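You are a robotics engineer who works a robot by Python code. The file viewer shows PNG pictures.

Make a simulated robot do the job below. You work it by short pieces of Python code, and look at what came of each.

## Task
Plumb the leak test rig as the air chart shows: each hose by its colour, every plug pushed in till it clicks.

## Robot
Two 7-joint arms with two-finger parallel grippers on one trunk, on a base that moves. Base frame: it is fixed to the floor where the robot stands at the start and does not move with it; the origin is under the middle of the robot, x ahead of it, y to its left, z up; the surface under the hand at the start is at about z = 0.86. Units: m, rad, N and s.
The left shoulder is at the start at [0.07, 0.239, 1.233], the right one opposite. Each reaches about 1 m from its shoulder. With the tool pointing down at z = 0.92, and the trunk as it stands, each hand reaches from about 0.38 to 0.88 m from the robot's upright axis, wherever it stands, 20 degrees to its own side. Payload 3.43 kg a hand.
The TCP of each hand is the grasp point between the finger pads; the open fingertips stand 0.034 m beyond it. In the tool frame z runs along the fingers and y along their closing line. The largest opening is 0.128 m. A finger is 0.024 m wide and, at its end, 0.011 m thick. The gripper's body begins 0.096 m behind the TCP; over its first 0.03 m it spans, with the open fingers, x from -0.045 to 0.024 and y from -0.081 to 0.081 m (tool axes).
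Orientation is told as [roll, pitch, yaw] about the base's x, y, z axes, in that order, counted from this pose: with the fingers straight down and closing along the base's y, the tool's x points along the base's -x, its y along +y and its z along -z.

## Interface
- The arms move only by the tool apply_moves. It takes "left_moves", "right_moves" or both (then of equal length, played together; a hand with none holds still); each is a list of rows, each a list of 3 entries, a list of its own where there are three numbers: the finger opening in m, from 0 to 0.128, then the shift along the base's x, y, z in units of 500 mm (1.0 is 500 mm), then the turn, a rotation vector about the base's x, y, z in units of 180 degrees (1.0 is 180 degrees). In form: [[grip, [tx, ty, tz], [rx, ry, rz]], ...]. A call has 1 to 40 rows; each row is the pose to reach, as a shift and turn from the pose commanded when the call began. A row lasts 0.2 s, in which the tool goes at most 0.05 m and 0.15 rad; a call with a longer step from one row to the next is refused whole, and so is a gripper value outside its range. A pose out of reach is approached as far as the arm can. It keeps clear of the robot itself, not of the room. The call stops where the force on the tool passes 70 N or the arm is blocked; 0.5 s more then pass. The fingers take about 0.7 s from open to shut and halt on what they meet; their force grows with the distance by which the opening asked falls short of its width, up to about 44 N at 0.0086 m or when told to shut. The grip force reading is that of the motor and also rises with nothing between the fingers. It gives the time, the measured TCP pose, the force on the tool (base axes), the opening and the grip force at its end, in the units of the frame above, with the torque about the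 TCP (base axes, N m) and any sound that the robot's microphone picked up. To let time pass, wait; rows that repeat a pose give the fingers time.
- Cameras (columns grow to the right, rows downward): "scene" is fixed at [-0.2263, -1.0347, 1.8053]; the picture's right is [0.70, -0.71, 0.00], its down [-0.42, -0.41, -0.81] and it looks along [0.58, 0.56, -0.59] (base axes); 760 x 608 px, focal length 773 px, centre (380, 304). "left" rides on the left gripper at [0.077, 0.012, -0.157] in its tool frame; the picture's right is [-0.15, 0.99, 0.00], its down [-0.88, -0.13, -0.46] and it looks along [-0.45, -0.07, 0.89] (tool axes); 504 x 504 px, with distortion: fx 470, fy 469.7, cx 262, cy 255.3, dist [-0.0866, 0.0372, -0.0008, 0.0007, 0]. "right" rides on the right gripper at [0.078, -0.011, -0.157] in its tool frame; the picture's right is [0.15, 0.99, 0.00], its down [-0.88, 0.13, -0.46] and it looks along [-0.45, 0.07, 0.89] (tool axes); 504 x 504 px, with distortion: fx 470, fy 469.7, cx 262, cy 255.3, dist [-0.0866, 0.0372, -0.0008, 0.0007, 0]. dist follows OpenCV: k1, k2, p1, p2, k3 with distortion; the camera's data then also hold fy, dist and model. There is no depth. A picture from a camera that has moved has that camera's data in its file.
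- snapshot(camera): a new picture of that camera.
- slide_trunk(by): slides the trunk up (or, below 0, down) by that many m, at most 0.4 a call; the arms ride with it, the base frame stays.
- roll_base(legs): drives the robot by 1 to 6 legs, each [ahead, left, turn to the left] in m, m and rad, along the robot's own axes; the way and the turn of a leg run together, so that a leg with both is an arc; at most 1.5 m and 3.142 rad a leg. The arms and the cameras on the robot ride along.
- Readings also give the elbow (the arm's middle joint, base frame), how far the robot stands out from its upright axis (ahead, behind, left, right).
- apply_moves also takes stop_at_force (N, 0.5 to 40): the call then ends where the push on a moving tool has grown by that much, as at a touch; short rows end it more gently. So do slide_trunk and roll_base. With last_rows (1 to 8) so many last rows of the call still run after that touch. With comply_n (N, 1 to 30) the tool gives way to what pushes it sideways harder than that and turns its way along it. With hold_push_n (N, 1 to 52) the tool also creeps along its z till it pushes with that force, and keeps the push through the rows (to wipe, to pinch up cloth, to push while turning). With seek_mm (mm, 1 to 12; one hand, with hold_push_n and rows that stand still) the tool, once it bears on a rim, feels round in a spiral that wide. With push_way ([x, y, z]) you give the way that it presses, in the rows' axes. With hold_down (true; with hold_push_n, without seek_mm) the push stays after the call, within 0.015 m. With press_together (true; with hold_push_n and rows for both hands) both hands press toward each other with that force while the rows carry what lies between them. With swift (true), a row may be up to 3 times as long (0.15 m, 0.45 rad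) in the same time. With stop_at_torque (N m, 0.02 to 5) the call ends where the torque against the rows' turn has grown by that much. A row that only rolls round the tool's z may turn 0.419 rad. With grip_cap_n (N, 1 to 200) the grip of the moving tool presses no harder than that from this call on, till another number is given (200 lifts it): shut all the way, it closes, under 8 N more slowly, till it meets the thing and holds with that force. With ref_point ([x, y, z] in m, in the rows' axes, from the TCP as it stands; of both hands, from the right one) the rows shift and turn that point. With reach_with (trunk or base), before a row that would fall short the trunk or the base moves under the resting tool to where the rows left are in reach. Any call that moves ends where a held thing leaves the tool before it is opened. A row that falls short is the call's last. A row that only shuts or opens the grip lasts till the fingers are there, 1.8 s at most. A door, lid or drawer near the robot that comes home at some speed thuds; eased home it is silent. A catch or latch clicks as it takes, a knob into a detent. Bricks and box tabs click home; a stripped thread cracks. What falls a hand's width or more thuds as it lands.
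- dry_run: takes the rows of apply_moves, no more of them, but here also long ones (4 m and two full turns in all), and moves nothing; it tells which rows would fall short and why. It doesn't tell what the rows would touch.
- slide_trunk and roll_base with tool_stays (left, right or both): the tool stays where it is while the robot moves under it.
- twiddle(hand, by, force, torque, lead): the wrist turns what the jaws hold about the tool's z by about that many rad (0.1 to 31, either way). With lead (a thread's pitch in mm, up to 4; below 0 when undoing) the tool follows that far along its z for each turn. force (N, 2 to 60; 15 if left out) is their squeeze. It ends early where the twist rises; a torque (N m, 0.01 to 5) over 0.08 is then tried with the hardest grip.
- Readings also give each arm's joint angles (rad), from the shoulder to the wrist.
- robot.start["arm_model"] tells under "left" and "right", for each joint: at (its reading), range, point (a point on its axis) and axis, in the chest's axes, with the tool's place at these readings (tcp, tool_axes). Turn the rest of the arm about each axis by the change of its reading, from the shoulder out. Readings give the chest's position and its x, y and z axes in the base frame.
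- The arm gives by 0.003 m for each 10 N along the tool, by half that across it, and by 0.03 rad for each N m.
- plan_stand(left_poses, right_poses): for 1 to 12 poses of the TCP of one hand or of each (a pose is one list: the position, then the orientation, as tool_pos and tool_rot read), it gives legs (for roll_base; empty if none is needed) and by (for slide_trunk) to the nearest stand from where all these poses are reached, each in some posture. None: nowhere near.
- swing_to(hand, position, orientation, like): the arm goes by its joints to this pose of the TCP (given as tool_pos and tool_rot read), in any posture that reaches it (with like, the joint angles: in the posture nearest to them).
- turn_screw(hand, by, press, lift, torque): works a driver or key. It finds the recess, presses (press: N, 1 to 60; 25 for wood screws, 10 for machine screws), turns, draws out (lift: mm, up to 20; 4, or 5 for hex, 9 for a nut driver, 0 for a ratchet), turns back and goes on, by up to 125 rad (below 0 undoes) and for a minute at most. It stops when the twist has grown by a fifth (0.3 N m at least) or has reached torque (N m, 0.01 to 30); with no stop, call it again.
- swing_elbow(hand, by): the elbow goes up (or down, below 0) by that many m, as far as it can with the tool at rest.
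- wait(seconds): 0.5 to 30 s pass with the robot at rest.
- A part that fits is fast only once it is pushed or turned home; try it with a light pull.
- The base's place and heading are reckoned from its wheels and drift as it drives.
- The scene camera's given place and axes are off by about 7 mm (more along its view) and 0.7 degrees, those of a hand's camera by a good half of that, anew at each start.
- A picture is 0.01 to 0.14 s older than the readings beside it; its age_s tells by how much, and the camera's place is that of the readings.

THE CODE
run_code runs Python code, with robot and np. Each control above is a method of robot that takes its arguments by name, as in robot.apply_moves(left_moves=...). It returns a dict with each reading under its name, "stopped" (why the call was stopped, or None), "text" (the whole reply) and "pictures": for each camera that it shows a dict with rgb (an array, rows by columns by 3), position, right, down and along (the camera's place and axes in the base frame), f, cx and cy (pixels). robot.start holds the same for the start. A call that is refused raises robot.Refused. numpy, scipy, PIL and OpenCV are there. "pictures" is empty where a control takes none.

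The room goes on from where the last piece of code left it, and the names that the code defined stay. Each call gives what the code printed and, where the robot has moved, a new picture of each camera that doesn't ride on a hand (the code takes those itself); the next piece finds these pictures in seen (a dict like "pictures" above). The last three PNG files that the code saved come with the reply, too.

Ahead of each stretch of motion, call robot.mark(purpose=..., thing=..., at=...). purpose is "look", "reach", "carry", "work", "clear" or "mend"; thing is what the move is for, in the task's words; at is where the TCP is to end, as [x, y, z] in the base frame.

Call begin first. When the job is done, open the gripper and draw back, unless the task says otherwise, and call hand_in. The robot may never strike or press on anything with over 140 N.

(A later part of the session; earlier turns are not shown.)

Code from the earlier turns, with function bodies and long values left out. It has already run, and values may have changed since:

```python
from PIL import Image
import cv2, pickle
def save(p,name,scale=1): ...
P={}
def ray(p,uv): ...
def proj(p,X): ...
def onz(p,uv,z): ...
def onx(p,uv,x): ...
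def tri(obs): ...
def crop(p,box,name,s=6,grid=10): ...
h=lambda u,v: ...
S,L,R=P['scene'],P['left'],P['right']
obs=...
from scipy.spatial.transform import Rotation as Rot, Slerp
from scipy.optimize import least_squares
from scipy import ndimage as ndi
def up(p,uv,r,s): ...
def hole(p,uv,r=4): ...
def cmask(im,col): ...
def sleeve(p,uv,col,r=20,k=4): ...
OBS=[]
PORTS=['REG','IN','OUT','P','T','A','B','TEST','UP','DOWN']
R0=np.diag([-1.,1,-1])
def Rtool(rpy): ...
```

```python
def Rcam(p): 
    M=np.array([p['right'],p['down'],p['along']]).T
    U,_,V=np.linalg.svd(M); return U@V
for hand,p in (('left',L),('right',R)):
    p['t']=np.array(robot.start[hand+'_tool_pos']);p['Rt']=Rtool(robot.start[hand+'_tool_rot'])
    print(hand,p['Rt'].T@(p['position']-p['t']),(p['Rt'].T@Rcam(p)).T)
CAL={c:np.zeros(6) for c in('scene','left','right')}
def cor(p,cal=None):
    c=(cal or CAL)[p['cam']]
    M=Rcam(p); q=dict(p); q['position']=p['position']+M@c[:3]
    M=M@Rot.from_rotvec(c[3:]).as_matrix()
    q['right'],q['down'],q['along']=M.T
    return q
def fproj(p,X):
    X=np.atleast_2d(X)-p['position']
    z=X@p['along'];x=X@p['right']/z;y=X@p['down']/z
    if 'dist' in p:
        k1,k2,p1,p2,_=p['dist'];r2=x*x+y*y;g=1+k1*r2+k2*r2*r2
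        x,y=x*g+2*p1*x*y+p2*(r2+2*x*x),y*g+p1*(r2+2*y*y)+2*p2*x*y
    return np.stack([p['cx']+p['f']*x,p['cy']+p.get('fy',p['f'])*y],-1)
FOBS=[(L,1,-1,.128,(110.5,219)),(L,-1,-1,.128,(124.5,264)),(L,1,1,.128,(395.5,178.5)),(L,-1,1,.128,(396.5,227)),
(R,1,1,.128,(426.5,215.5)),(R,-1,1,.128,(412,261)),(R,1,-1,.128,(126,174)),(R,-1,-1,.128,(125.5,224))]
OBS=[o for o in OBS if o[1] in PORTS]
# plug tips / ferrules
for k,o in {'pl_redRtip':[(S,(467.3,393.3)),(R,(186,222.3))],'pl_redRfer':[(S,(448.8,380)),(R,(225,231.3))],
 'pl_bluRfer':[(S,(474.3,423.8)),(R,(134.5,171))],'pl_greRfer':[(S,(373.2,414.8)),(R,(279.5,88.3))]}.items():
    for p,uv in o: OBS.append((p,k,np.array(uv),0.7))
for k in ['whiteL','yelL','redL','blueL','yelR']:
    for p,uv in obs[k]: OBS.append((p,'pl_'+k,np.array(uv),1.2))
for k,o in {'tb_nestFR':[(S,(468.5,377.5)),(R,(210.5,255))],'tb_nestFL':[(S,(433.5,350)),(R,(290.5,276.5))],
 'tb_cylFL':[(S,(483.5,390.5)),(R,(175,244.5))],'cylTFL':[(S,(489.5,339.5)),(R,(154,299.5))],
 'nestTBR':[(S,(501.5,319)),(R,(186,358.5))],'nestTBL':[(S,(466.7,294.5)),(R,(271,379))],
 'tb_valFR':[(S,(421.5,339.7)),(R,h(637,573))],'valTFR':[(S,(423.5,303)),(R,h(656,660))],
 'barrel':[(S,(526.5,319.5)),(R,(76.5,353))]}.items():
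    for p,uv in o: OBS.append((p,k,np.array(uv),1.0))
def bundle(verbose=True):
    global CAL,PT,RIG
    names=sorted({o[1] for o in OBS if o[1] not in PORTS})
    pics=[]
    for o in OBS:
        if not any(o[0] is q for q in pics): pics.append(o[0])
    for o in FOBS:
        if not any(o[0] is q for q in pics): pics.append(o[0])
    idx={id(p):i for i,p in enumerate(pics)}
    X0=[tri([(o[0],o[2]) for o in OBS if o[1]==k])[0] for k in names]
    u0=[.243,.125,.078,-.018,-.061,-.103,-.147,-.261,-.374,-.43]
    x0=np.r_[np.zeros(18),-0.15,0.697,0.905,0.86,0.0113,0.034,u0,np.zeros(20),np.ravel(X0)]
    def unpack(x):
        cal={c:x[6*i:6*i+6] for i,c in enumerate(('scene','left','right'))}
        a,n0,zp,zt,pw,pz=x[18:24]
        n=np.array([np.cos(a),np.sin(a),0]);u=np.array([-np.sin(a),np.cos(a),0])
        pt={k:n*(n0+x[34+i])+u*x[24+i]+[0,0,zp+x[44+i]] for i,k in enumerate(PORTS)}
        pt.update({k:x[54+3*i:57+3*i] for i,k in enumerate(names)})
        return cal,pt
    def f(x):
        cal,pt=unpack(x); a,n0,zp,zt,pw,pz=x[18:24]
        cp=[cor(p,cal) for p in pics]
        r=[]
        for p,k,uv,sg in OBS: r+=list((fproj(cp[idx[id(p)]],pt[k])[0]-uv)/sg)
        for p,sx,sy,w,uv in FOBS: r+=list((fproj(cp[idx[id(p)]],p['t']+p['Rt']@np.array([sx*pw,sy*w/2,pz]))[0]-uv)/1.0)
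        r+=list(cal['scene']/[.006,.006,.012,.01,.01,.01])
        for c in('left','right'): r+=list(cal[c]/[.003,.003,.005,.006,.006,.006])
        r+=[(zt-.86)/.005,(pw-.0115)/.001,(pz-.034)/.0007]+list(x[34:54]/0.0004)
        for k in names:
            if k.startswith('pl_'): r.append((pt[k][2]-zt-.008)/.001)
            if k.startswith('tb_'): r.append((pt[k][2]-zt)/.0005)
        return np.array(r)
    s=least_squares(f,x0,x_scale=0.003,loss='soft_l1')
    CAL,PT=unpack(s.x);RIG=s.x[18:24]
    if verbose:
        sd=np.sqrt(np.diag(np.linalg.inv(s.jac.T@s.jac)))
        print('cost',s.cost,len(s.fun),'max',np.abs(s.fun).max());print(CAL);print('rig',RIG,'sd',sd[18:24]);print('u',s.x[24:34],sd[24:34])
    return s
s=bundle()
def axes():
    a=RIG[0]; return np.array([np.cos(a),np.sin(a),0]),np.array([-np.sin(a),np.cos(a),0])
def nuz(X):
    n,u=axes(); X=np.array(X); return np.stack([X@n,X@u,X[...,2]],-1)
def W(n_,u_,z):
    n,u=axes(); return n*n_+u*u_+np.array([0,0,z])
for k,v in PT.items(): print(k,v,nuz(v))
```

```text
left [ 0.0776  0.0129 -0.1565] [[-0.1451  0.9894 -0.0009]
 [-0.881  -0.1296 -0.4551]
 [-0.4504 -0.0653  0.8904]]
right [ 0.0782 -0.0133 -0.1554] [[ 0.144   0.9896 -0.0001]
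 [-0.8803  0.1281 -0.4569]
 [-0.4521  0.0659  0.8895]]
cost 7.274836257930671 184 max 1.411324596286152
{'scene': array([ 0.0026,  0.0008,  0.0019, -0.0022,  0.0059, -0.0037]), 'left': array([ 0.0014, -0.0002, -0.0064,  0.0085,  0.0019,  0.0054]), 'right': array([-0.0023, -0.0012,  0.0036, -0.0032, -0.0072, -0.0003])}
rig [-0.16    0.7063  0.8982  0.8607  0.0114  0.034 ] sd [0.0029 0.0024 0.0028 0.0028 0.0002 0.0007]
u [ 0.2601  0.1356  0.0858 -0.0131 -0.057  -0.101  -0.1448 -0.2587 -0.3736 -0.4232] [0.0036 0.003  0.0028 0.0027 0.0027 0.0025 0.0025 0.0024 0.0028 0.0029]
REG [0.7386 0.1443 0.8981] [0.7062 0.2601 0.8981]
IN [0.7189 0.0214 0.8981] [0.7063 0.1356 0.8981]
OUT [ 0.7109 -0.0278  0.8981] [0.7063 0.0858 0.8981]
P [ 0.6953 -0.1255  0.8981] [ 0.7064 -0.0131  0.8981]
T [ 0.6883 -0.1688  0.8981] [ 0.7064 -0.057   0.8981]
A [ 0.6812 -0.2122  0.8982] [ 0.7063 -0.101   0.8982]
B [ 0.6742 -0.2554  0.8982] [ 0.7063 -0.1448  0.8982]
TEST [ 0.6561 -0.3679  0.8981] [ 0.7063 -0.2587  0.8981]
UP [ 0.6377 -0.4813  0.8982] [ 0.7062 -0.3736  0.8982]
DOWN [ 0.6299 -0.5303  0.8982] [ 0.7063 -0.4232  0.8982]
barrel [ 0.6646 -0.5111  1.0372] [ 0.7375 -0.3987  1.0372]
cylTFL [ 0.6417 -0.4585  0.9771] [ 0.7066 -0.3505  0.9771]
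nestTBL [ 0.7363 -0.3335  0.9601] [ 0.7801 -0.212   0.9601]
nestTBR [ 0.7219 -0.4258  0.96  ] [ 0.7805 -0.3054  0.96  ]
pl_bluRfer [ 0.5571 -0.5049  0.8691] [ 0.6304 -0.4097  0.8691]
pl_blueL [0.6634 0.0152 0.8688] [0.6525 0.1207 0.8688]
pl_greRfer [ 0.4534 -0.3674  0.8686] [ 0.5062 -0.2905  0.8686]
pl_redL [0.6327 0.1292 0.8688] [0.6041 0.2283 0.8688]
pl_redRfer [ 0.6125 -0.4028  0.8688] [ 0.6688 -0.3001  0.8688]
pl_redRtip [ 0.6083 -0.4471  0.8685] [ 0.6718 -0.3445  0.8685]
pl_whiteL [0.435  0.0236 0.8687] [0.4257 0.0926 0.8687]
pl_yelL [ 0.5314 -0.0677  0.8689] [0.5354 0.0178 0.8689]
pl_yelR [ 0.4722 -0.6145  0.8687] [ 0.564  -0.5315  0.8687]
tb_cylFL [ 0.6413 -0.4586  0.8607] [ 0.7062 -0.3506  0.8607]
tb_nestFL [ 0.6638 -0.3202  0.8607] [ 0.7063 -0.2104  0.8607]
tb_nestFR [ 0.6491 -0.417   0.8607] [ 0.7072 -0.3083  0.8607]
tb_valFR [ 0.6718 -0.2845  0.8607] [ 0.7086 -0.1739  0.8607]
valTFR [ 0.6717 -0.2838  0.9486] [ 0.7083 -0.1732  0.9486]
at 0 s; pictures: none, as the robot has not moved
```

```python
from PIL import ImageDraw
def top(p,z=0.866,nr=(0.32,0.76),ur=(-0.68,0.40),res=0.001):
    n,u=axes()
    U,N=np.meshgrid(np.arange(ur[1],ur[0],-res),np.arange(nr[1],nr[0],-res))
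    X=N[...,None]*n+U[...,None]*u+np.array([0,0,z])
    q=cor(p);Xf=X.reshape(-1,3)
    uv=fproj(q,Xf); 
    d=Xf-q['position']; bad=(d@q['along'])/np.linalg.norm(d,axis=1)<0.6
    uv[bad]=-10
    uv=uv.reshape(*U.shape,2).astype(np.float32)
    im=Image.fromarray(cv2.remap(p['rgb'],uv[...,0],uv[...,1],cv2.INTER_CUBIC))
    d=ImageDraw.Draw(im); st=100*res
    for a in np.arange(np.ceil(ur[0]/st)*st,ur[1],st):
        x=(ur[1]-a)/res; d.line([(x,0),(x,8)],fill=(255,255,0)); d.text((x-12,9),'%.3f'%a,fill=(255,255,0))
    for a in np.arange(np.ceil(nr[0]/st)*st,nr[1],st):
        y=(nr[1]-a)/res; d.line([(0,y),(8,y)],fill=(255,255,0)); d.text((10,y-5),'%.3f'%a,fill=(255,255,0))
    for k in PORTS:
        a=nuz(PT[k]);x=(ur[1]-a[1])/res;y=(nr[1]-a[0])/res
        d.ellipse([x-2,y-2,x+2,y+2],fill=(0,255,255));d.text((x-8,y-14),k,fill=(0,255,255))
    return im
ims=[top(p) for p in (S,L,R)]
Image.fromarray(np.vstack([np.array(i) for i in ims])).save('top.png')
r=robot.snapshot(camera='right');print(r['text'])
for nm,p,pts in [('green',L,[(397.5,71.5),(403,71.3),(423,70.8),(431,70.5),(443,70)]),('yel',L,[(183,125),(188.5,124.8),(206.5,123.8),(214.5,123.3),(228.5,123)]),('greenR',R,[(282.5,88.7),(276.5,87.3),(256,82.5),(247.5,80),(233.5,76.7)])]:
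    X=[onz(cor(p),q,0.8687) for q in pts]; print(nm,[round(np.linalg.norm(x-X[-1]),4) for x in X],nuz(X[0]),nuz(X[-1]))
print(np.linalg.norm(onz(cor(L),(198,117.5),.8687)-onz(cor(L),(198,131.3),.8687)))
for nm,uv in [('chartBR',(556.5,270.5)),('chartTR',(587,95)),('postfoot',(543,347))]:
    o,d=ray(cor(S),uv); n,u=axes()
    print(nm,[nuz(o+d*(nn-o@n)/(d@n)) for nn in(0.78,0.80,0.82)])
print('post',nuz(onz(cor(R),(160,335),0.8607)))
o,d=ray(cor(S),(527.5,307));print('rod',nuz(o+d*(0.741-o@n)/(d@n)))
o,d=ray(cor(L),h(840,678));print('knob',nuz(o+d*(0.745-o@n)/(d@n)))
o,d=ray(cor(L),h(568,627));print('sensor top',nuz(o+d*(0.7063-o@n)/(d@n)))
o,d=ray(cor(L),h(764,599));print('reg top',nuz(o+d*(0.7063-o@n)/(d@n)))
```

```text
taken
green [np.float64(0.0482), np.float64(0.0424), np.float64(0.0212), np.float64(0.0127), np.float64(0.0)] [0.478  0.2276 0.8687] [0.4751 0.2757 0.8687]
yel [np.float64(0.0496), np.float64(0.0436), np.float64(0.0239), np.float64(0.0152), np.float64(0.0)] [0.5366 0.0008 0.8687] [0.5342 0.0504 0.8687]
greenR [np.float64(0.0486), np.float64(0.0427), np.float64(0.0223), np.float64(0.0138), np.float64(0.0)] [ 0.5057 -0.2876  0.8687] [ 0.5091 -0.3361  0.8687]
0.014894876154063324
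chartBR [array([ 0.78  , -0.4082,  1.121 ]), array([ 0.8   , -0.3927,  1.1047]), array([ 0.82  , -0.3771,  1.0883])]
chartTR [array([ 0.78  , -0.4092,  1.4098]), array([ 0.8   , -0.3936,  1.4004]), array([ 0.82  , -0.3781,  1.391 ])]
postfoot [array([ 0.78  , -0.4073,  0.9631]), array([ 0.8   , -0.3917,  0.943 ]), array([ 0.82  , -0.3761,  0.9229])]
post [ 0.8384 -0.3412  0.8607]
rod [ 0.741  -0.3934  1.057 ]
knob [0.745  0.2626 0.9698]
sensor top [0.7063 0.1107 0.9781]
reg top [0.7063 0.2196 0.9498]
at 0 s; pictures: top.png
```

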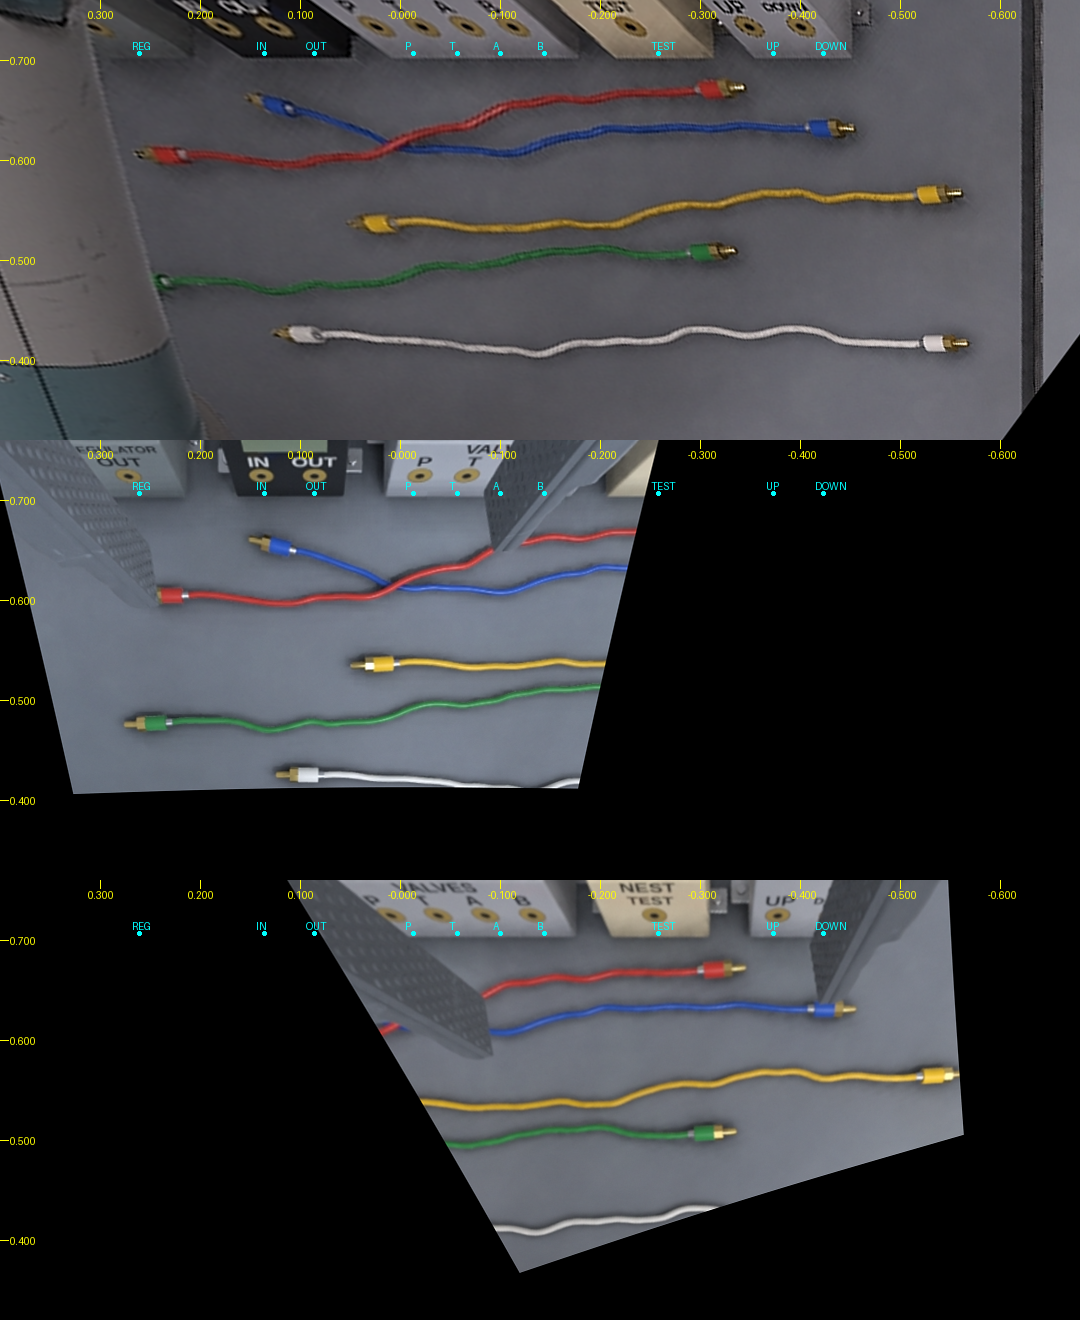

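```python
def intool(p,uv,axis,val):
    o,d=ray(cor(p),uv); o=p['Rt'].T@(o-p['t']); d=p['Rt'].T@d
    return o+d*(val-o[axis])/d[axis]
for uv in [(108,171),(90,183),(66,207),(47,206),(25,222),(0,246)]: print(uv,intool(R,uv,0,0.0115))
for uv in [(410,176),(424,183),(437,197),(453,211),(470,213),(500,237)]: print(uv,intool(L,uv,0,0.0115))
crop(S,(180,0,300,170),'c1.png',6,10)
crop(S,(330,130,450,310),'c2.png',6,10)
a=top(R,.8687,(0.62,0.72),(-0.38,-0.26),0.0002); b=top(L,.8687,(0.60,0.70),(0.07,0.19),0.0002)
Image.fromarray(np.hstack([np.array(a)[:499],np.array(b)[:499]])).save('top.png')
```

```text
(108, 171) [ 0.0115 -0.0716  0.0342]
(90, 183) [ 0.0115 -0.0737  0.018 ]
(66, 207) [ 0.0115 -0.0735 -0.0068]
(47, 206) [ 0.0115 -0.0795 -0.008 ]
(25, 222) [ 0.0115 -0.0807 -0.0218]
(0, 246) [ 0.0115 -0.0802 -0.0383]
(410, 176) [0.0115 0.0706 0.0344]
(424, 183) [0.0115 0.0732 0.0234]
(437, 197) [0.0115 0.0728 0.0063]
(453, 211) [ 0.0115  0.0735 -0.0087]
(470, 213) [ 0.0115  0.0781 -0.0123]
(500, 237) [ 0.0115  0.0792 -0.0328]
at 0 s; pictures: c1.png, c2.png, top.png
```

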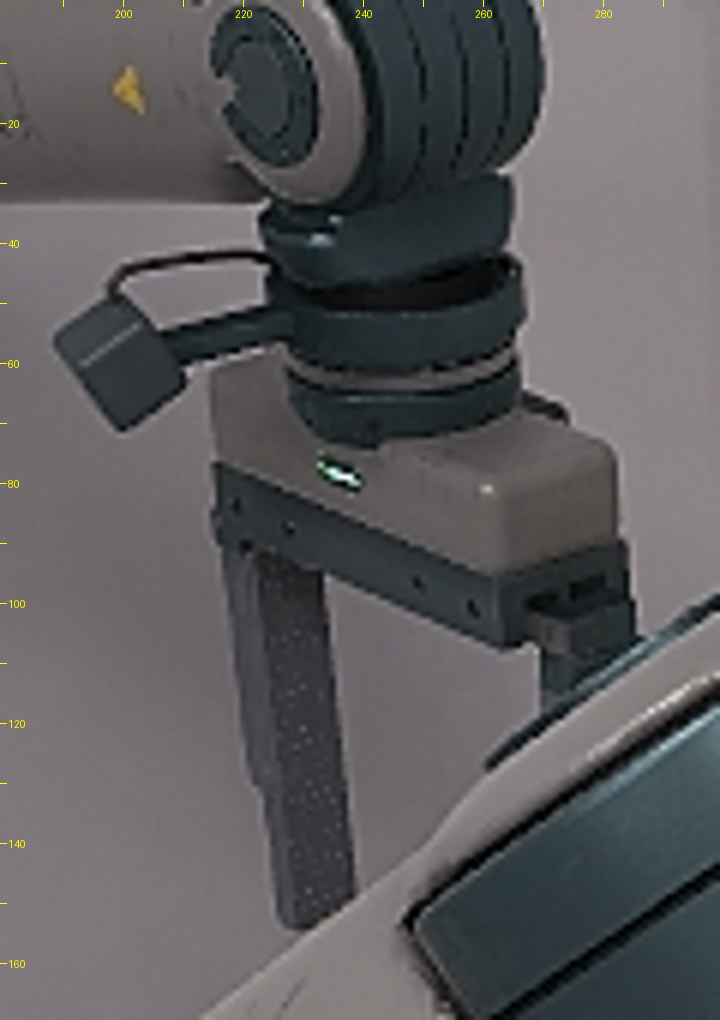

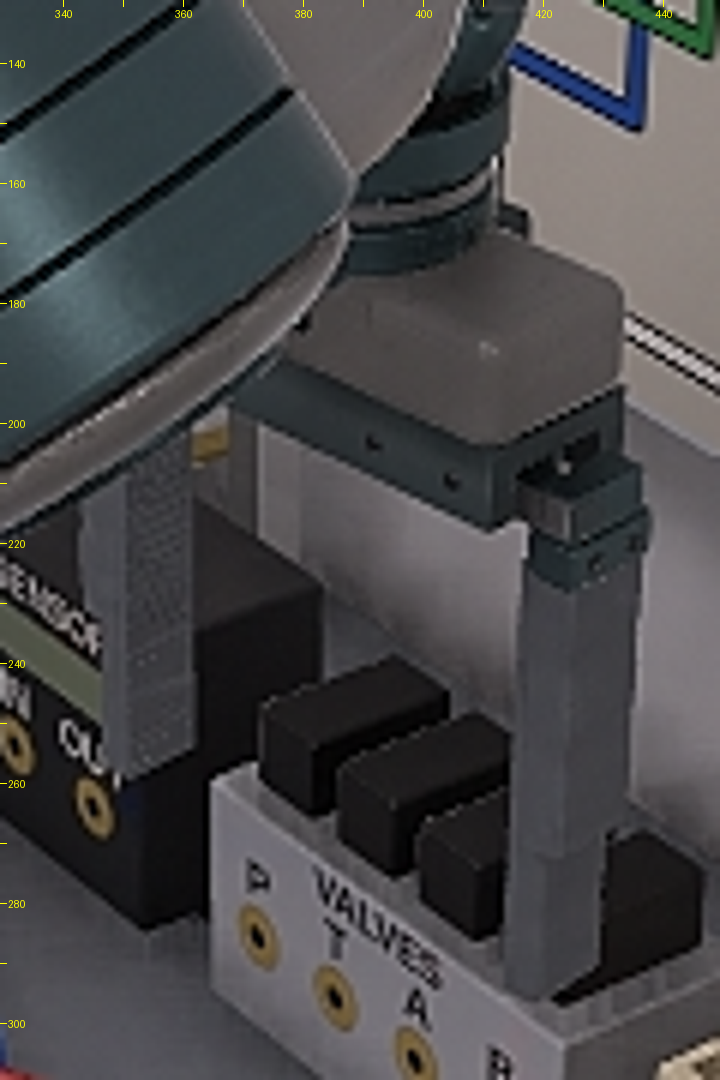

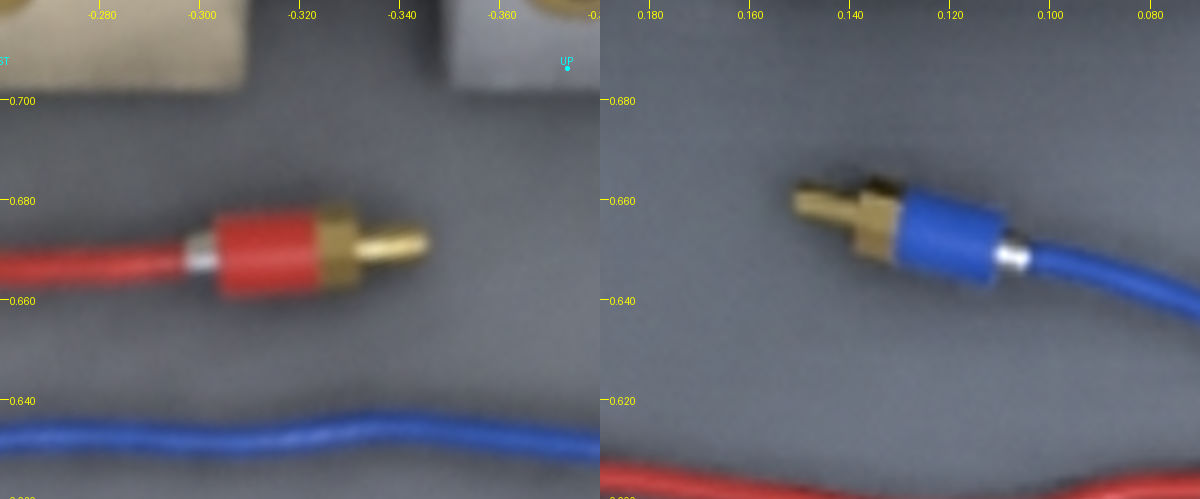

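```python
ST={'r':robot.start}
def pose(hand):
    r=ST['r']; return np.array(r[hand+'_tool_pos'],float),Rtool(r[hand+'_tool_rot'])
GRIP={'left':.128,'right':.128}
def RH(psi,th=0.0): return Rot.from_euler('xyz',[0,-th,psi]).as_matrix()@R0
from scipy.interpolate import BSpline
def curve(hand,wps,start=None,M=400):
    # wps: list of (pos,R,grip) control points; a clamped B-spline rounds the corners
    p0,Rs=start or pose(hand)
    C=[np.r_[0,0,0,0,0,0,GRIP[hand]]]
    e0=Rot.from_matrix(Rs@R0.T).as_euler('xyz')
    for p,Rm,g in wps:
        e=Rot.from_matrix(Rm@R0.T).as_euler('xyz')
        C.append(np.r_[np.array(p)-p0,e-e0,C[-1][6] if g is None else g])
    C=np.array(C);k=min(2,len(C)-1)
    t=np.r_[np.zeros(k),np.linspace(0,1,len(C)-k+1),np.ones(k)]
    Q=BSpline(t,C,k)(np.linspace(0,1,M))
    rv=(Rot.from_euler('xyz',Q[:,3:6]+e0)*Rot.from_euler('xyz',e0).inv()).as_rotvec()
    for i in range(1,M):
        if np.linalg.norm(rv[i]-rv[i-1])>3: rv[i]=rv[i]*(1-2*np.pi/np.linalg.norm(rv[i]))
    Q[:,3:6]=rv
    return Q
def cost(Q,v,w):
    d=np.diff(Q,axis=0)
    return np.r_[0,np.cumsum(np.maximum.reduce([np.linalg.norm(d[:,:3],axis=1)/v,np.linalg.norm(d[:,3:6],axis=1)/w,np.abs(d[:,6])/0.03])+1e-9)]
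def prof(N):
    a=min(3,N/2); t=np.arange(N)+0.5
    s=np.minimum(1,np.minimum(t,N-t)/a); return np.cumsum(s)/s.sum(),s.max()/s.sum()
def mkrows(paths,v=0.04,w=0.135):
    Qs={hd:curve(hd,wp) for hd,wp in paths.items()}
    cs={hd:cost(Q,v,w) for hd,Q in Qs.items()}
    T=max(c[-1] for c in cs.values());N=2
    while prof(N)[1]*T>1: N+=1
    s=prof(N)[0];out={}
    for hd,Q in Qs.items():
        q=np.stack([np.interp(s*cs[hd][-1],cs[hd],Q[:,j]) for j in range(7)],1)
        out[hd+'_moves']=[[float(np.clip(a[6],0,.128)),(a[:3]/0.5).tolist(),(a[3:6]/np.pi).tolist()] for a in q]
    return out
def show(r,hands=('left','right')):
    print('t',r['time'],'stopped:',r['stopped'],{k:r[k] for k in r if k not in robot.start})
    for hd in hands:
        print(' ',hd,'nuz',nuz(r[hd+'_tool_pos']),'rot',r[hd+'_tool_rot'],'F',nuz(r[hd+'_ft_force']).round(1),'T',r[hd+'_ft_torque'],'w',r[hd+'_grip_width'],r[hd+'_finger_force'])
def run(rows,**kw):
    r=robot.apply_moves(**rows,**kw);ST['r']=r
    for k,v in rows.items(): GRIP[k[:-6]]=v[-1][0]
    show(r,[k[:-6] for k in rows]);return r
def go(paths,v=0.04,w=0.135,**kw): return run(mkrows(paths,v,w),**kw)
def dry(paths,v=0.04,w=0.135):
    rows=mkrows(paths,v,w);print('rows',[len(x) for x in rows.values()],robot.dry_run(**rows)['text'])
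def snap(c):
    p=robot.snapshot(camera=c)['pictures'][c];p['cam']=c
    if c!='scene': p['t'],p['Rt']=pose(c)
    return p
A0=RIG[0];Z=np.array([0,0,1.])
def tcp_for(c,psi,th,clear=0.001):
    # TCP that puts the sleeve's middle c between the pads, fingertips `clear` over the table
    d=0.034-(0.008-clear-0.012*np.sin(th))/np.cos(th)
    Rm=RH(psi,th);return c-Rm@np.array([0,0,d]),Rm
tR,RR=tcp_for(W(0.6695,-0.3135,0.8687),A0-np.radians(87),np.radians(10))
tL,RL=tcp_for(W(0.6525,0.1205,0.8687),A0+np.radians(75.5),0)
paths={'left':[(tL+Z*0.15-0.03*n,RL,0.032),(tL+Z*0.055,RL,0.032)],'right':[(tR+Z*0.16-0.04*n,RR,0.028),(tR+Z*0.055-0.008*n,RR,0.028)]}
dry(paths)
```

```text
rows [17, 17] every row is in reach
at 0 s; pictures: scene
```

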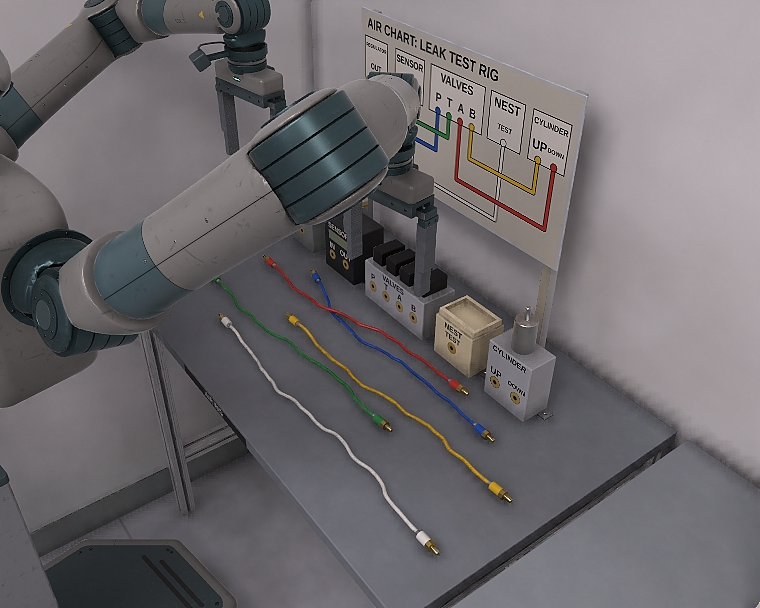

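```python
robot.mark(purpose='reach',thing='blue hose plug (left hand) and red hose plug (right hand)',at=tL.tolist())
r=go(paths)
print(r['text'])
L1=snap('left');R1=snap('right');S1=snap('scene')
for p in (L1,R1): print(p['Rt'].T@(p['position']-p['t']),(p['Rt'].T@Rcam(p)).T)
save(L1,'l.png',2);save(R1,'r.png',2);crop(S1,(340,0,600,280),'c1.png',4,20)
```

```text
t 4.8 stopped: None {"left joints allow a turn about the tool's z of": [2.094, -3.84], "right joints allow a turn about the tool's z of": [0.524, -5.411]}
  left nuz [0.651  0.122  0.9512] rot [0.0, 0.0, 1.152] F [-0.2 -0.2  1.6] T [-0.01, 0.01, -0.01] w 0.032 0.1
  right nuz [ 0.6602 -0.3089  0.9533] rot [-0.005, -0.176, -1.679] F [-0.9  0.3  0. ] T [0.02, -0.04, -0.01] w 0.029 0.0
time: 4.8
left_tool_pos: [0.6621, 0.0167, 0.9512]
left_tool_rot: [0.0, 0.0, 1.152]
left_ft_force: [-0.2, -0.2, 1.6]
left_ft_torque: [-0.01, 0.01, -0.01]
left_grip_width: 0.032
left_finger_force: 0.1
left_joint angles: [1.604, 0.239, -1.745, 1.407, -1.515, 1.408, -0.829]
left_elbow: [0.4933, 0.3079, 1.2428]
right_tool_pos: [0.6026, -0.4101, 0.9533]
right_tool_rot: [-0.005, -0.176, -1.679]
right_ft_force: [-0.8, 0.4, 0.0]
right_ft_torque: [0.02, -0.04, -0.01]
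right_grip_width: 0.029
right_finger_force: 0.0
right_joint angles: [-0.981, 2.471, 0.445, 1.731, 1.873, -0.969, 2.395]
right_elbow: [0.3746, -0.4967, 1.3998]
left joints allow a turn about the tool's z of: [2.094, -3.84]
right joints allow a turn about the tool's z of: [0.524, -5.411]
trunk travel left (down, up): [-0.713, 0.227]
robot x, y, heading: [0.0045, 0.0004, -0.001]
stands out: [0.731, 0.299, 0.384, 0.583]
chest position: [0.006, -0.0004, 1.2335]
chest axes: [[1.0, 0.0, -0.0046], [0.0, 1.0, 0.0011], [0.0046, -0.0011, 1.0]]
[ 0.0751  0.0111 -0.1559] [[-0.1465  0.9892  0.0001]
 [-0.8807 -0.1304 -0.4553]
 [-0.4504 -0.0668  0.8903]]
[ 0.0757 -0.0121 -0.1557] [[ 0.1465  0.9892  0.0003]
 [-0.88    0.1305 -0.4567]
 [-0.4518  0.0667  0.8896]]
at 5 s; pictures: scene, l.png, r.png, c1.png
```

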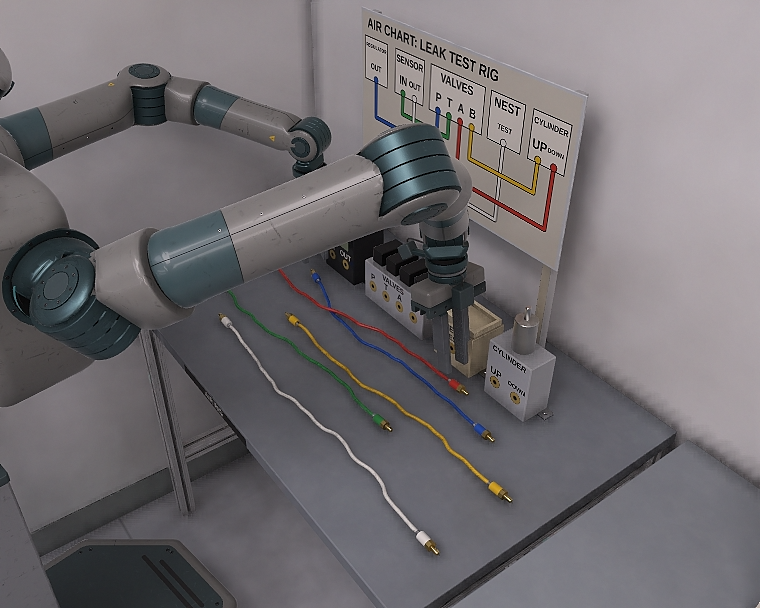

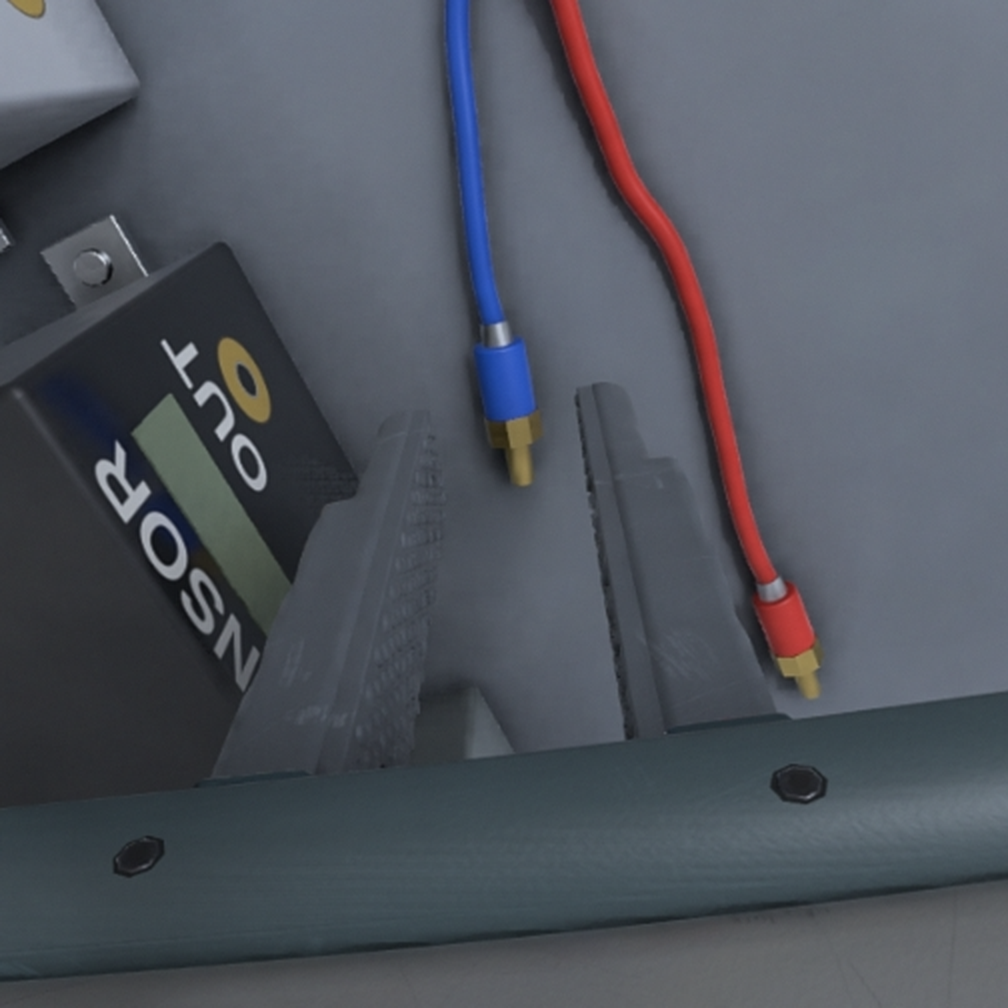

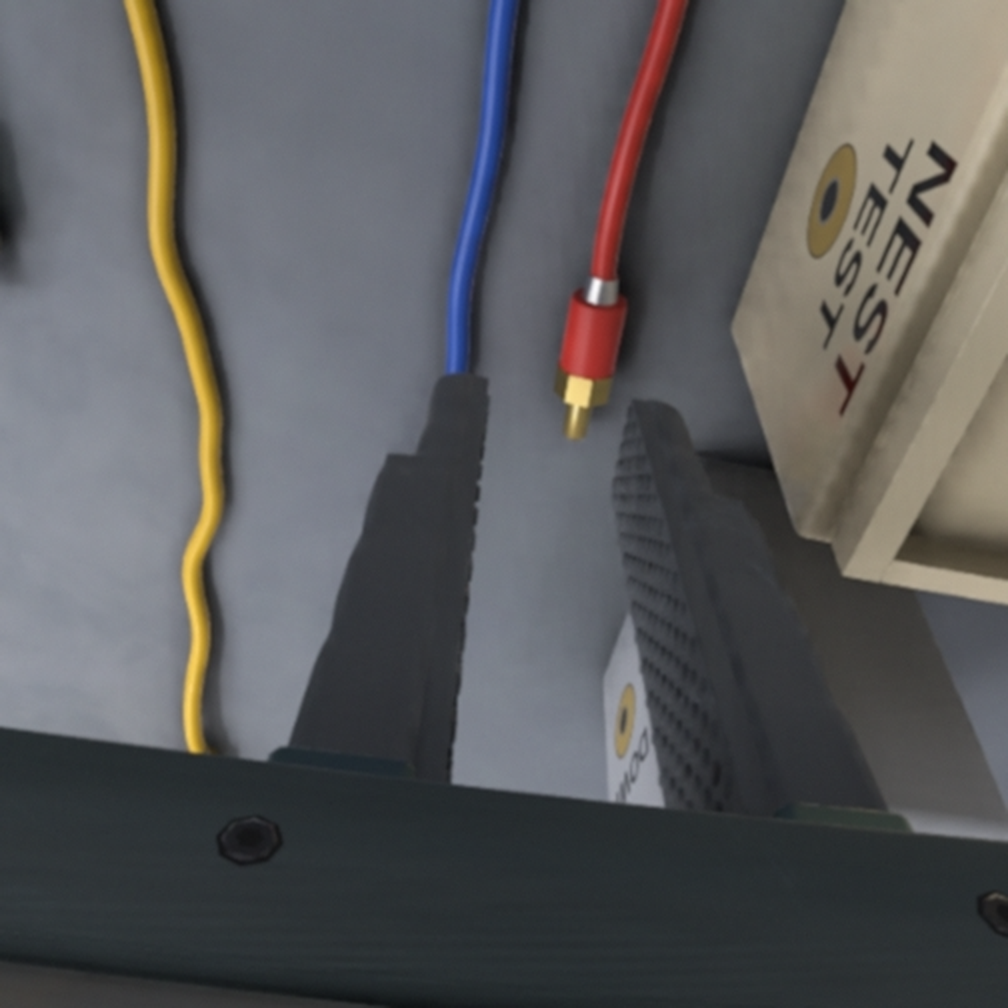

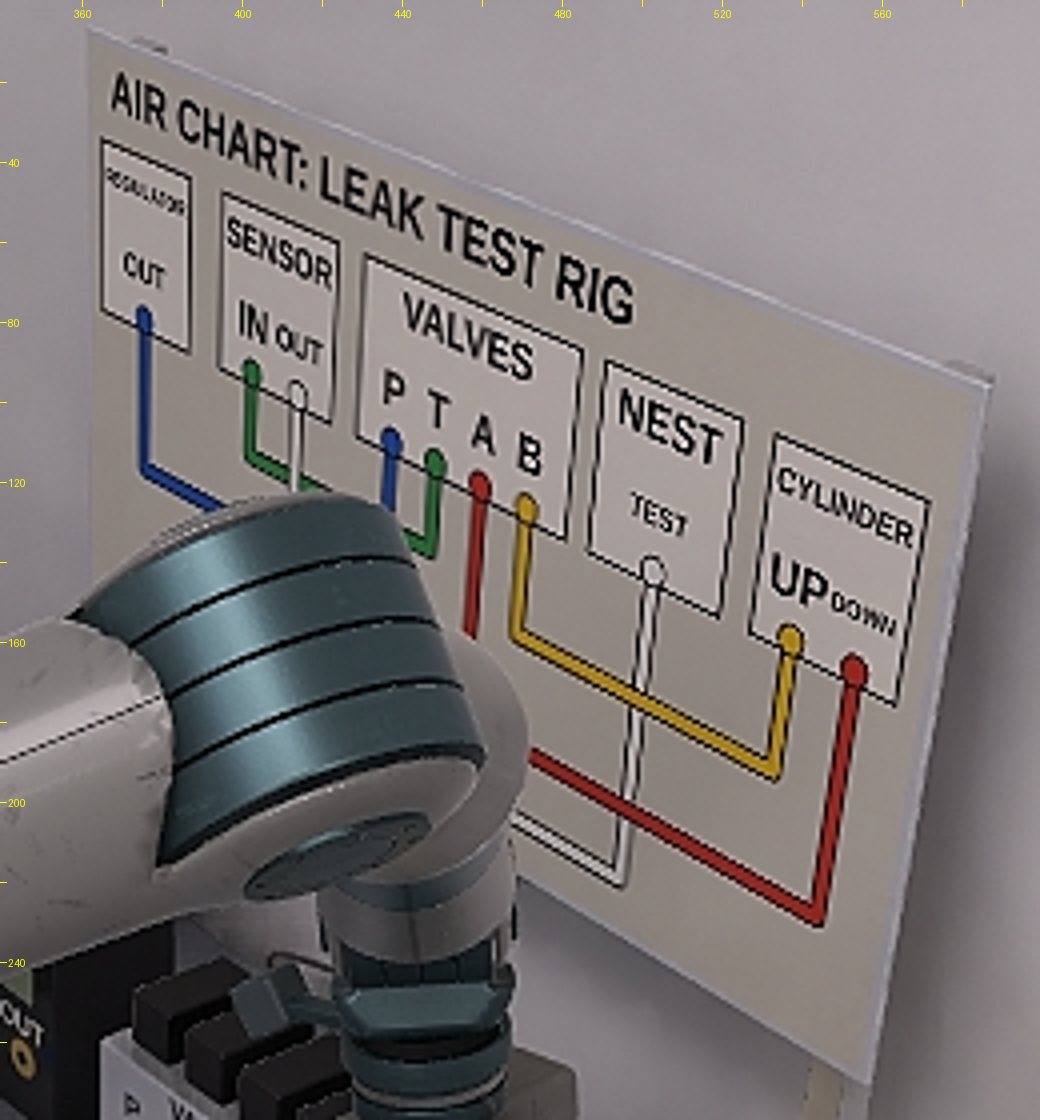

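```python
MNT={'left':np.array([.0767,.012,-.1565]),'right':np.array([.0775,-.0118,-.1562])}
MR={'left':Rot.from_matrix([p['Rt'].T@Rcam(p) for p in(L,L1)]).mean().as_matrix(),'right':Rot.from_matrix([p['Rt'].T@Rcam(p) for p in(R,R1)]).mean().as_matrix()}
def fix(p):
    c=p['cam']
    if 'traw' in p: return p
    p['traw']=p['t'];Rc=Rcam(p)@MR[c].T;p['tcam']=p['position']-Rc@MNT[c]
    p['Rt']=Rot.from_matrix([p['Rt'],Rc]).mean().as_matrix();p['t']=(p['traw']+p['tcam'])/2
    p['position']=p['t']+p['Rt']@MNT[c];p['right'],p['down'],p['along']=(p['Rt']@MR[c]).T
    return p
for p in(L,R,L1,R1): fix(p)
def snap(c):
    p=dict(robot.snapshot(camera=c)['pictures'][c]);p['cam']=c
    if c!='scene': p['t'],p['Rt']=pose(c);fix(p)
    return p
def ring(p,uv,r=40,dbg=False):
    s=4;im,x0,y0=up(p,uv,r,s)
    y=(im[...,0]-im[...,2])/(im.sum(-1)/3+10)
    c=y[(r-r//2)*s:(r+r//2)*s,(r-r//2)*s:(r+r//2)*s]
    th=(np.percentile(c,97)+np.median(y))/2
    lab,N=ndi.label(ndi.binary_fill_holes(y>th));l=lab[r*s,r*s]
    if l==0: return None
    cn=max(cv2.findContours((lab==l).astype(np.uint8),cv2.RETR_EXTERNAL,cv2.CHAIN_APPROX_NONE)[0],key=len)
    e=cv2.fitEllipse(cn)
    if dbg: print('ellipse',e[1][0]/s,e[1][1]/s)
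    return np.array([x0+e[0][0]/s,y0+e[0][1]/s])
for p,k,uv in[(L1,'OUT',h(244,380)),(R1,'TEST',h(831,200)),(R1,'DOWN',h(624,720))]:
    a=hole(p,uv,12 if k!='DOWN' else 6);b=ring(p,uv,dbg=True);print(k,uv,a,b,fproj(cor(p),PT[k]))
crop(L1,(190,140,330,270),'c1.png',7,5)
crop(R1,(210,120,350,260),'c2.png',7,5)
crop(L1,(360,270,430,360),'c3.png',7,5)
```

```text
ellipse 18.952909469604492 47.629581451416016
OUT (121.75, 189.75) [122.8401 189.5495] [121.5168 189.5594] [[120.8662 182.8346]]
ellipse 17.356557846069336 57.218929290771484
TEST (415.25, 99.75) [414.0544 100.0522] [415.5953 100.1307] [[411.7829  92.9325]]
ellipse 8.08823013305664 36.4092903137207
DOWN (311.75, 359.75) [311.2703 359.9463] [312.1335 360.2794] [[310.5828 355.7323]]
at 5 s; pictures: c1.png, c2.png, c3.png
```

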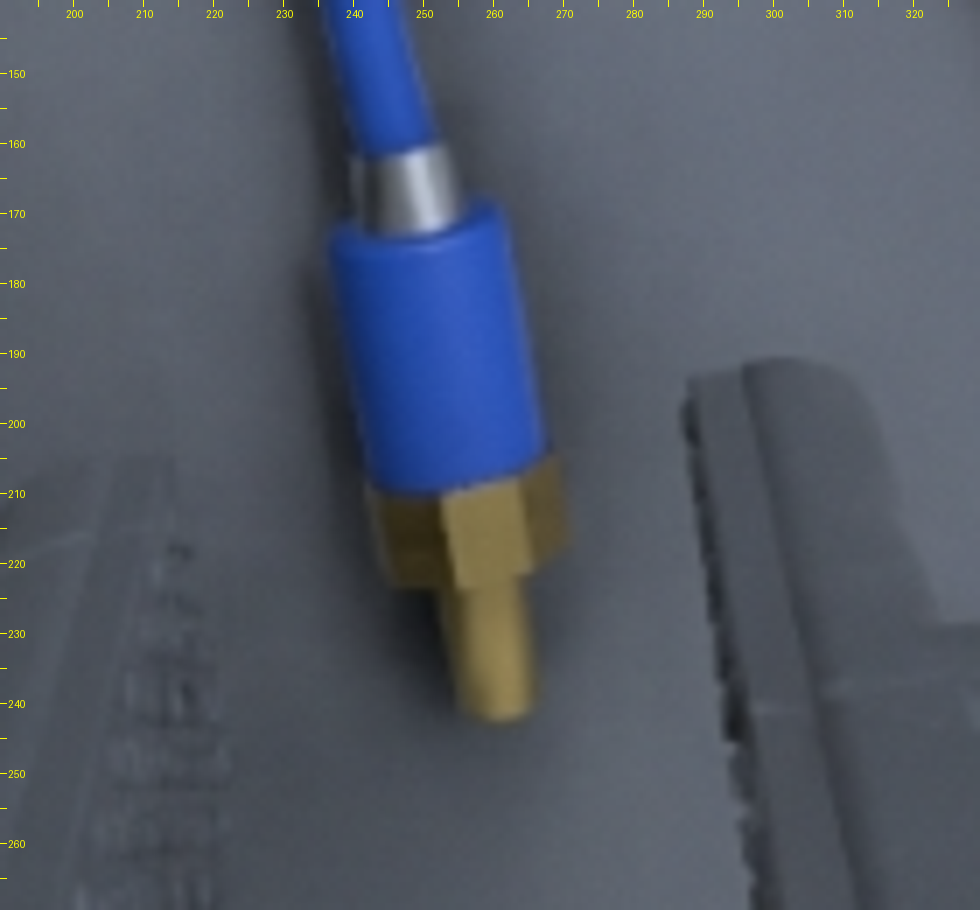

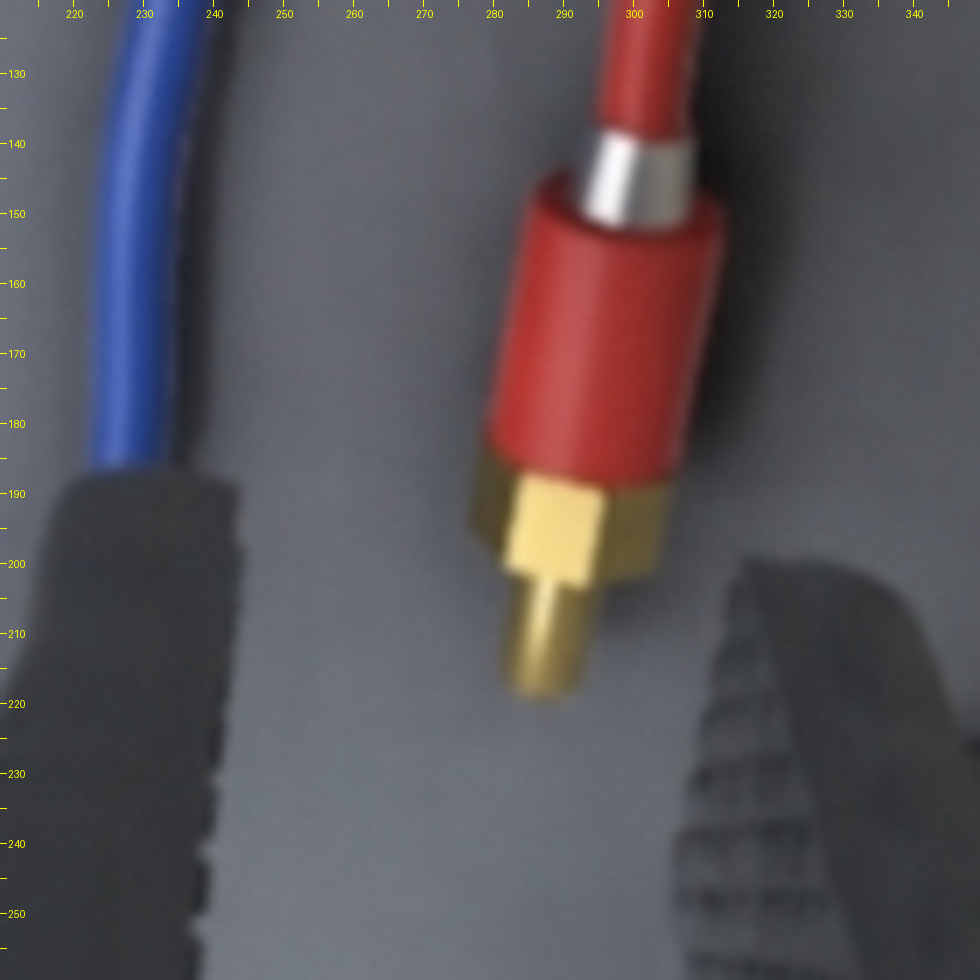

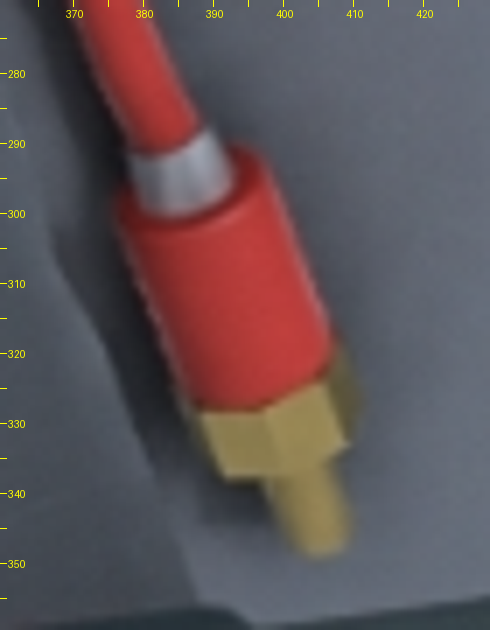

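```python
for p,k,uv in[(L1,'OUT',h(244,380)),(R1,'TEST',h(831,200)),(R1,'DOWN',h(624,720))]: OBS.append((p,k,ring(p,uv),0.7))
OBS+=[(L1,'pl_blueL',np.array([251.7,189.0]),0.8),(L1,'pl_redL',np.array([391.4,309.2]),0.8),
(R1,'pl_redR',np.array([295.8,166.5]),0.8),(R,'pl_redR',np.array([213.3,228.1]),0.5),(S,'pl_redR',np.array([454.5,384.3]),0.8),
(R1,'tb_nestFR',np.array(h(731,330)),1.0),(L1,'tb_senFR',np.array(h(222,240)),1.2),(L,'tb_senFR',np.array(h(472,523)),0.8),(S,'tb_senFR',np.array([354.3,284.7]),1.0),
(L1,'tb_valFL',np.array(h(140,90)),1.5),(L,'tb_valFL',np.array(h(409,521)),0.8),(S,'tb_valFL',np.array([365,295]),1.0),
(L1,'senTFR',np.array(h(18,392)),1.5),(L,'senTFR',np.array(h(467,627)),0.8),(S,'senTFR',np.array([361.5,236]),1.5)]
FOBS+=[(L1,1,1,.032,(287.5,193.5)),(L1,1,-1,.032,(214.3,204.5)),(R1,1,-1,.029,(243.5,188.5)),(R1,1,1,.029,(315.5,199))]
def bundle(verbose=True):
    global CAL,PT,RIG,n,u,A0
    names=sorted({o[1] for o in OBS if o[1] not in PORTS})
    pics=[]
    for o in OBS+FOBS:
        if not any(o[0] is q for q in pics): pics.append(o[0])
    idx={id(p):i for i,p in enumerate(pics)}
    X0=[tri([(o[0],o[2]) for o in OBS if o[1]==k])[0] for k in names]
    u0=[nuz(PT[k])[1] for k in PORTS];m=54+3*len(names)
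    x0=np.r_[np.zeros(18),RIG,u0,np.zeros(20),np.ravel(X0),np.zeros(6*len(pics)),0,0]
    def unpack(x):
        cal={c:x[6*i:6*i+6] for i,c in enumerate(('scene','left','right'))}
        a,n0,zp,zt,pw,pz=x[18:24]
        n=np.array([np.cos(a),np.sin(a),0]);u=np.array([-np.sin(a),np.cos(a),0])
        pt={k:n*(n0+x[34+i])+u*x[24+i]+[0,0,zp+x[44+i]] for i,k in enumerate(PORTS)}
        pt.update({k:x[54+3*i:57+3*i] for i,k in enumerate(names)})
        return cal,pt
    def f(x):
        cal,pt=unpack(x); a,n0,zp,zt,pw,pz=x[18:24]
        cp=[cor(p,cal) for p in pics];off=x[m:-2].reshape(-1,6)
        r=[]
        for p,k,uv,sg in OBS:
            i=idx[id(p)];X=pt[k]
            if p['cam']!='scene': X=X-off[i,:3]-np.cross(off[i,3:],X-p['t'])
            r+=list((fproj(cp[i],X)[0]-uv)/sg)
        for p,sx,sy,w,uv in FOBS: r+=list((fproj(cp[idx[id(p)]],p['t']+p['Rt']@np.array([sx*pw,sy*(w+x[-1-(p['cam']=='left')])/2,pz]))[0]-uv)/1.0)
        r+=list(cal['scene']/[.006,.006,.012,.01,.01,.01])
        for c in('left','right'): r+=list(cal[c]/[.003,.003,.005,.006,.006,.006])
        r+=[(zt-.86)/.005,(pw-.0115)/.001,(pz-.034)/.0007]+list(x[34:54]/0.0002)+list((off/([.0008]*3+[.0012]*3)).ravel())+list(x[-2:]/.001)
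        for k in names:
            if k.startswith('pl_'): r.append((pt[k][2]-zt-.008)/.0007)
            if k.startswith('tb_'): r.append((pt[k][2]-zt)/.0007)
        return np.array(r)
    s=least_squares(f,x0,x_scale=0.003,loss='soft_l1',max_nfev=25)
    CAL,PT=unpack(s.x);RIG=s.x[18:24];n,u=axes();A0=RIG[0]
    if verbose:
        sd=np.sqrt(np.diag(np.linalg.inv(s.jac.T@s.jac)))
        print('cost',s.cost,len(s.fun),'max',np.abs(s.fun).max());print(CAL);print('rig',RIG,'sd',sd[18:24]);print('u',s.x[24:34],sd[24:34]);print('off',s.x[m:-2].reshape(-1,6)[:,:3]*1000,s.x[-2:])
    return s
s=bundle()
for k,v in PT.items():
    if k not in PORTS: print(k,nuz(v))
```

```text
cost 20.543646018775423 263 max 6.184654624705824
{'scene': array([ 0.0021,  0.0027, -0.0018,  0.0004,  0.0061, -0.005 ]), 'left': array([ 0.0016, -0.0018, -0.0099,  0.0036,  0.0049,  0.0057]), 'right': array([-0.0045, -0.0027,  0.0015, -0.0062, -0.0041,  0.0003])}
rig [-0.1607  0.7066  0.9002  0.8617  0.0116  0.0337] sd [0.0021 0.0009 0.0019 0.0019 0.0002 0.0008]
u [ 0.2626  0.1375  0.0876 -0.0117 -0.0558 -0.0999 -0.1438 -0.2581 -0.3731 -0.4232] [0.0022 0.0018 0.0017 0.0017 0.0016 0.0016 0.0016 0.0015 0.0017 0.002 ]
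off [[ 0.     -0.      0.    ]
 [-0.2897  0.0443  0.0036]
 [ 0.3803 -0.0265  0.0917]
 [ 0.0017 -0.3832  0.4976]
 [ 0.0458  0.4694 -0.336 ]] [0.0013 0.0014]
barrel [ 0.7376 -0.3985  1.0393]
cylTFL [ 0.7067 -0.3502  0.9793]
nestTBL [ 0.78   -0.2115  0.9629]
nestTBR [ 0.7807 -0.3049  0.9624]
pl_bluRfer [ 0.6313 -0.4093  0.8699]
pl_blueL [0.6534 0.1222 0.8697]
pl_greRfer [ 0.5065 -0.2901  0.8697]
pl_redL [0.6048 0.2297 0.8696]
pl_redR [ 0.6703 -0.3129  0.8695]
pl_redRfer [ 0.6697 -0.2993  0.8698]
pl_redRtip [ 0.6726 -0.3439  0.8696]
pl_whiteL [0.4253 0.0941 0.8697]
pl_yelL [0.5354 0.0193 0.87  ]
pl_yelR [ 0.5649 -0.5312  0.8697]
senTFR [0.7074 0.0598 0.9793]
tb_cylFL [ 0.7072 -0.3498  0.8617]
tb_nestFL [ 0.7073 -0.2092  0.8617]
tb_nestFR [ 0.7075 -0.3076  0.8618]
tb_senFR [0.708  0.0583 0.8617]
tb_valFL [0.7076 0.0175 0.8615]
tb_valFR [ 0.7096 -0.1725  0.8617]
valTFR [ 0.7081 -0.1728  0.9513]
at 5 s; pictures: none, as the robot has not moved
```

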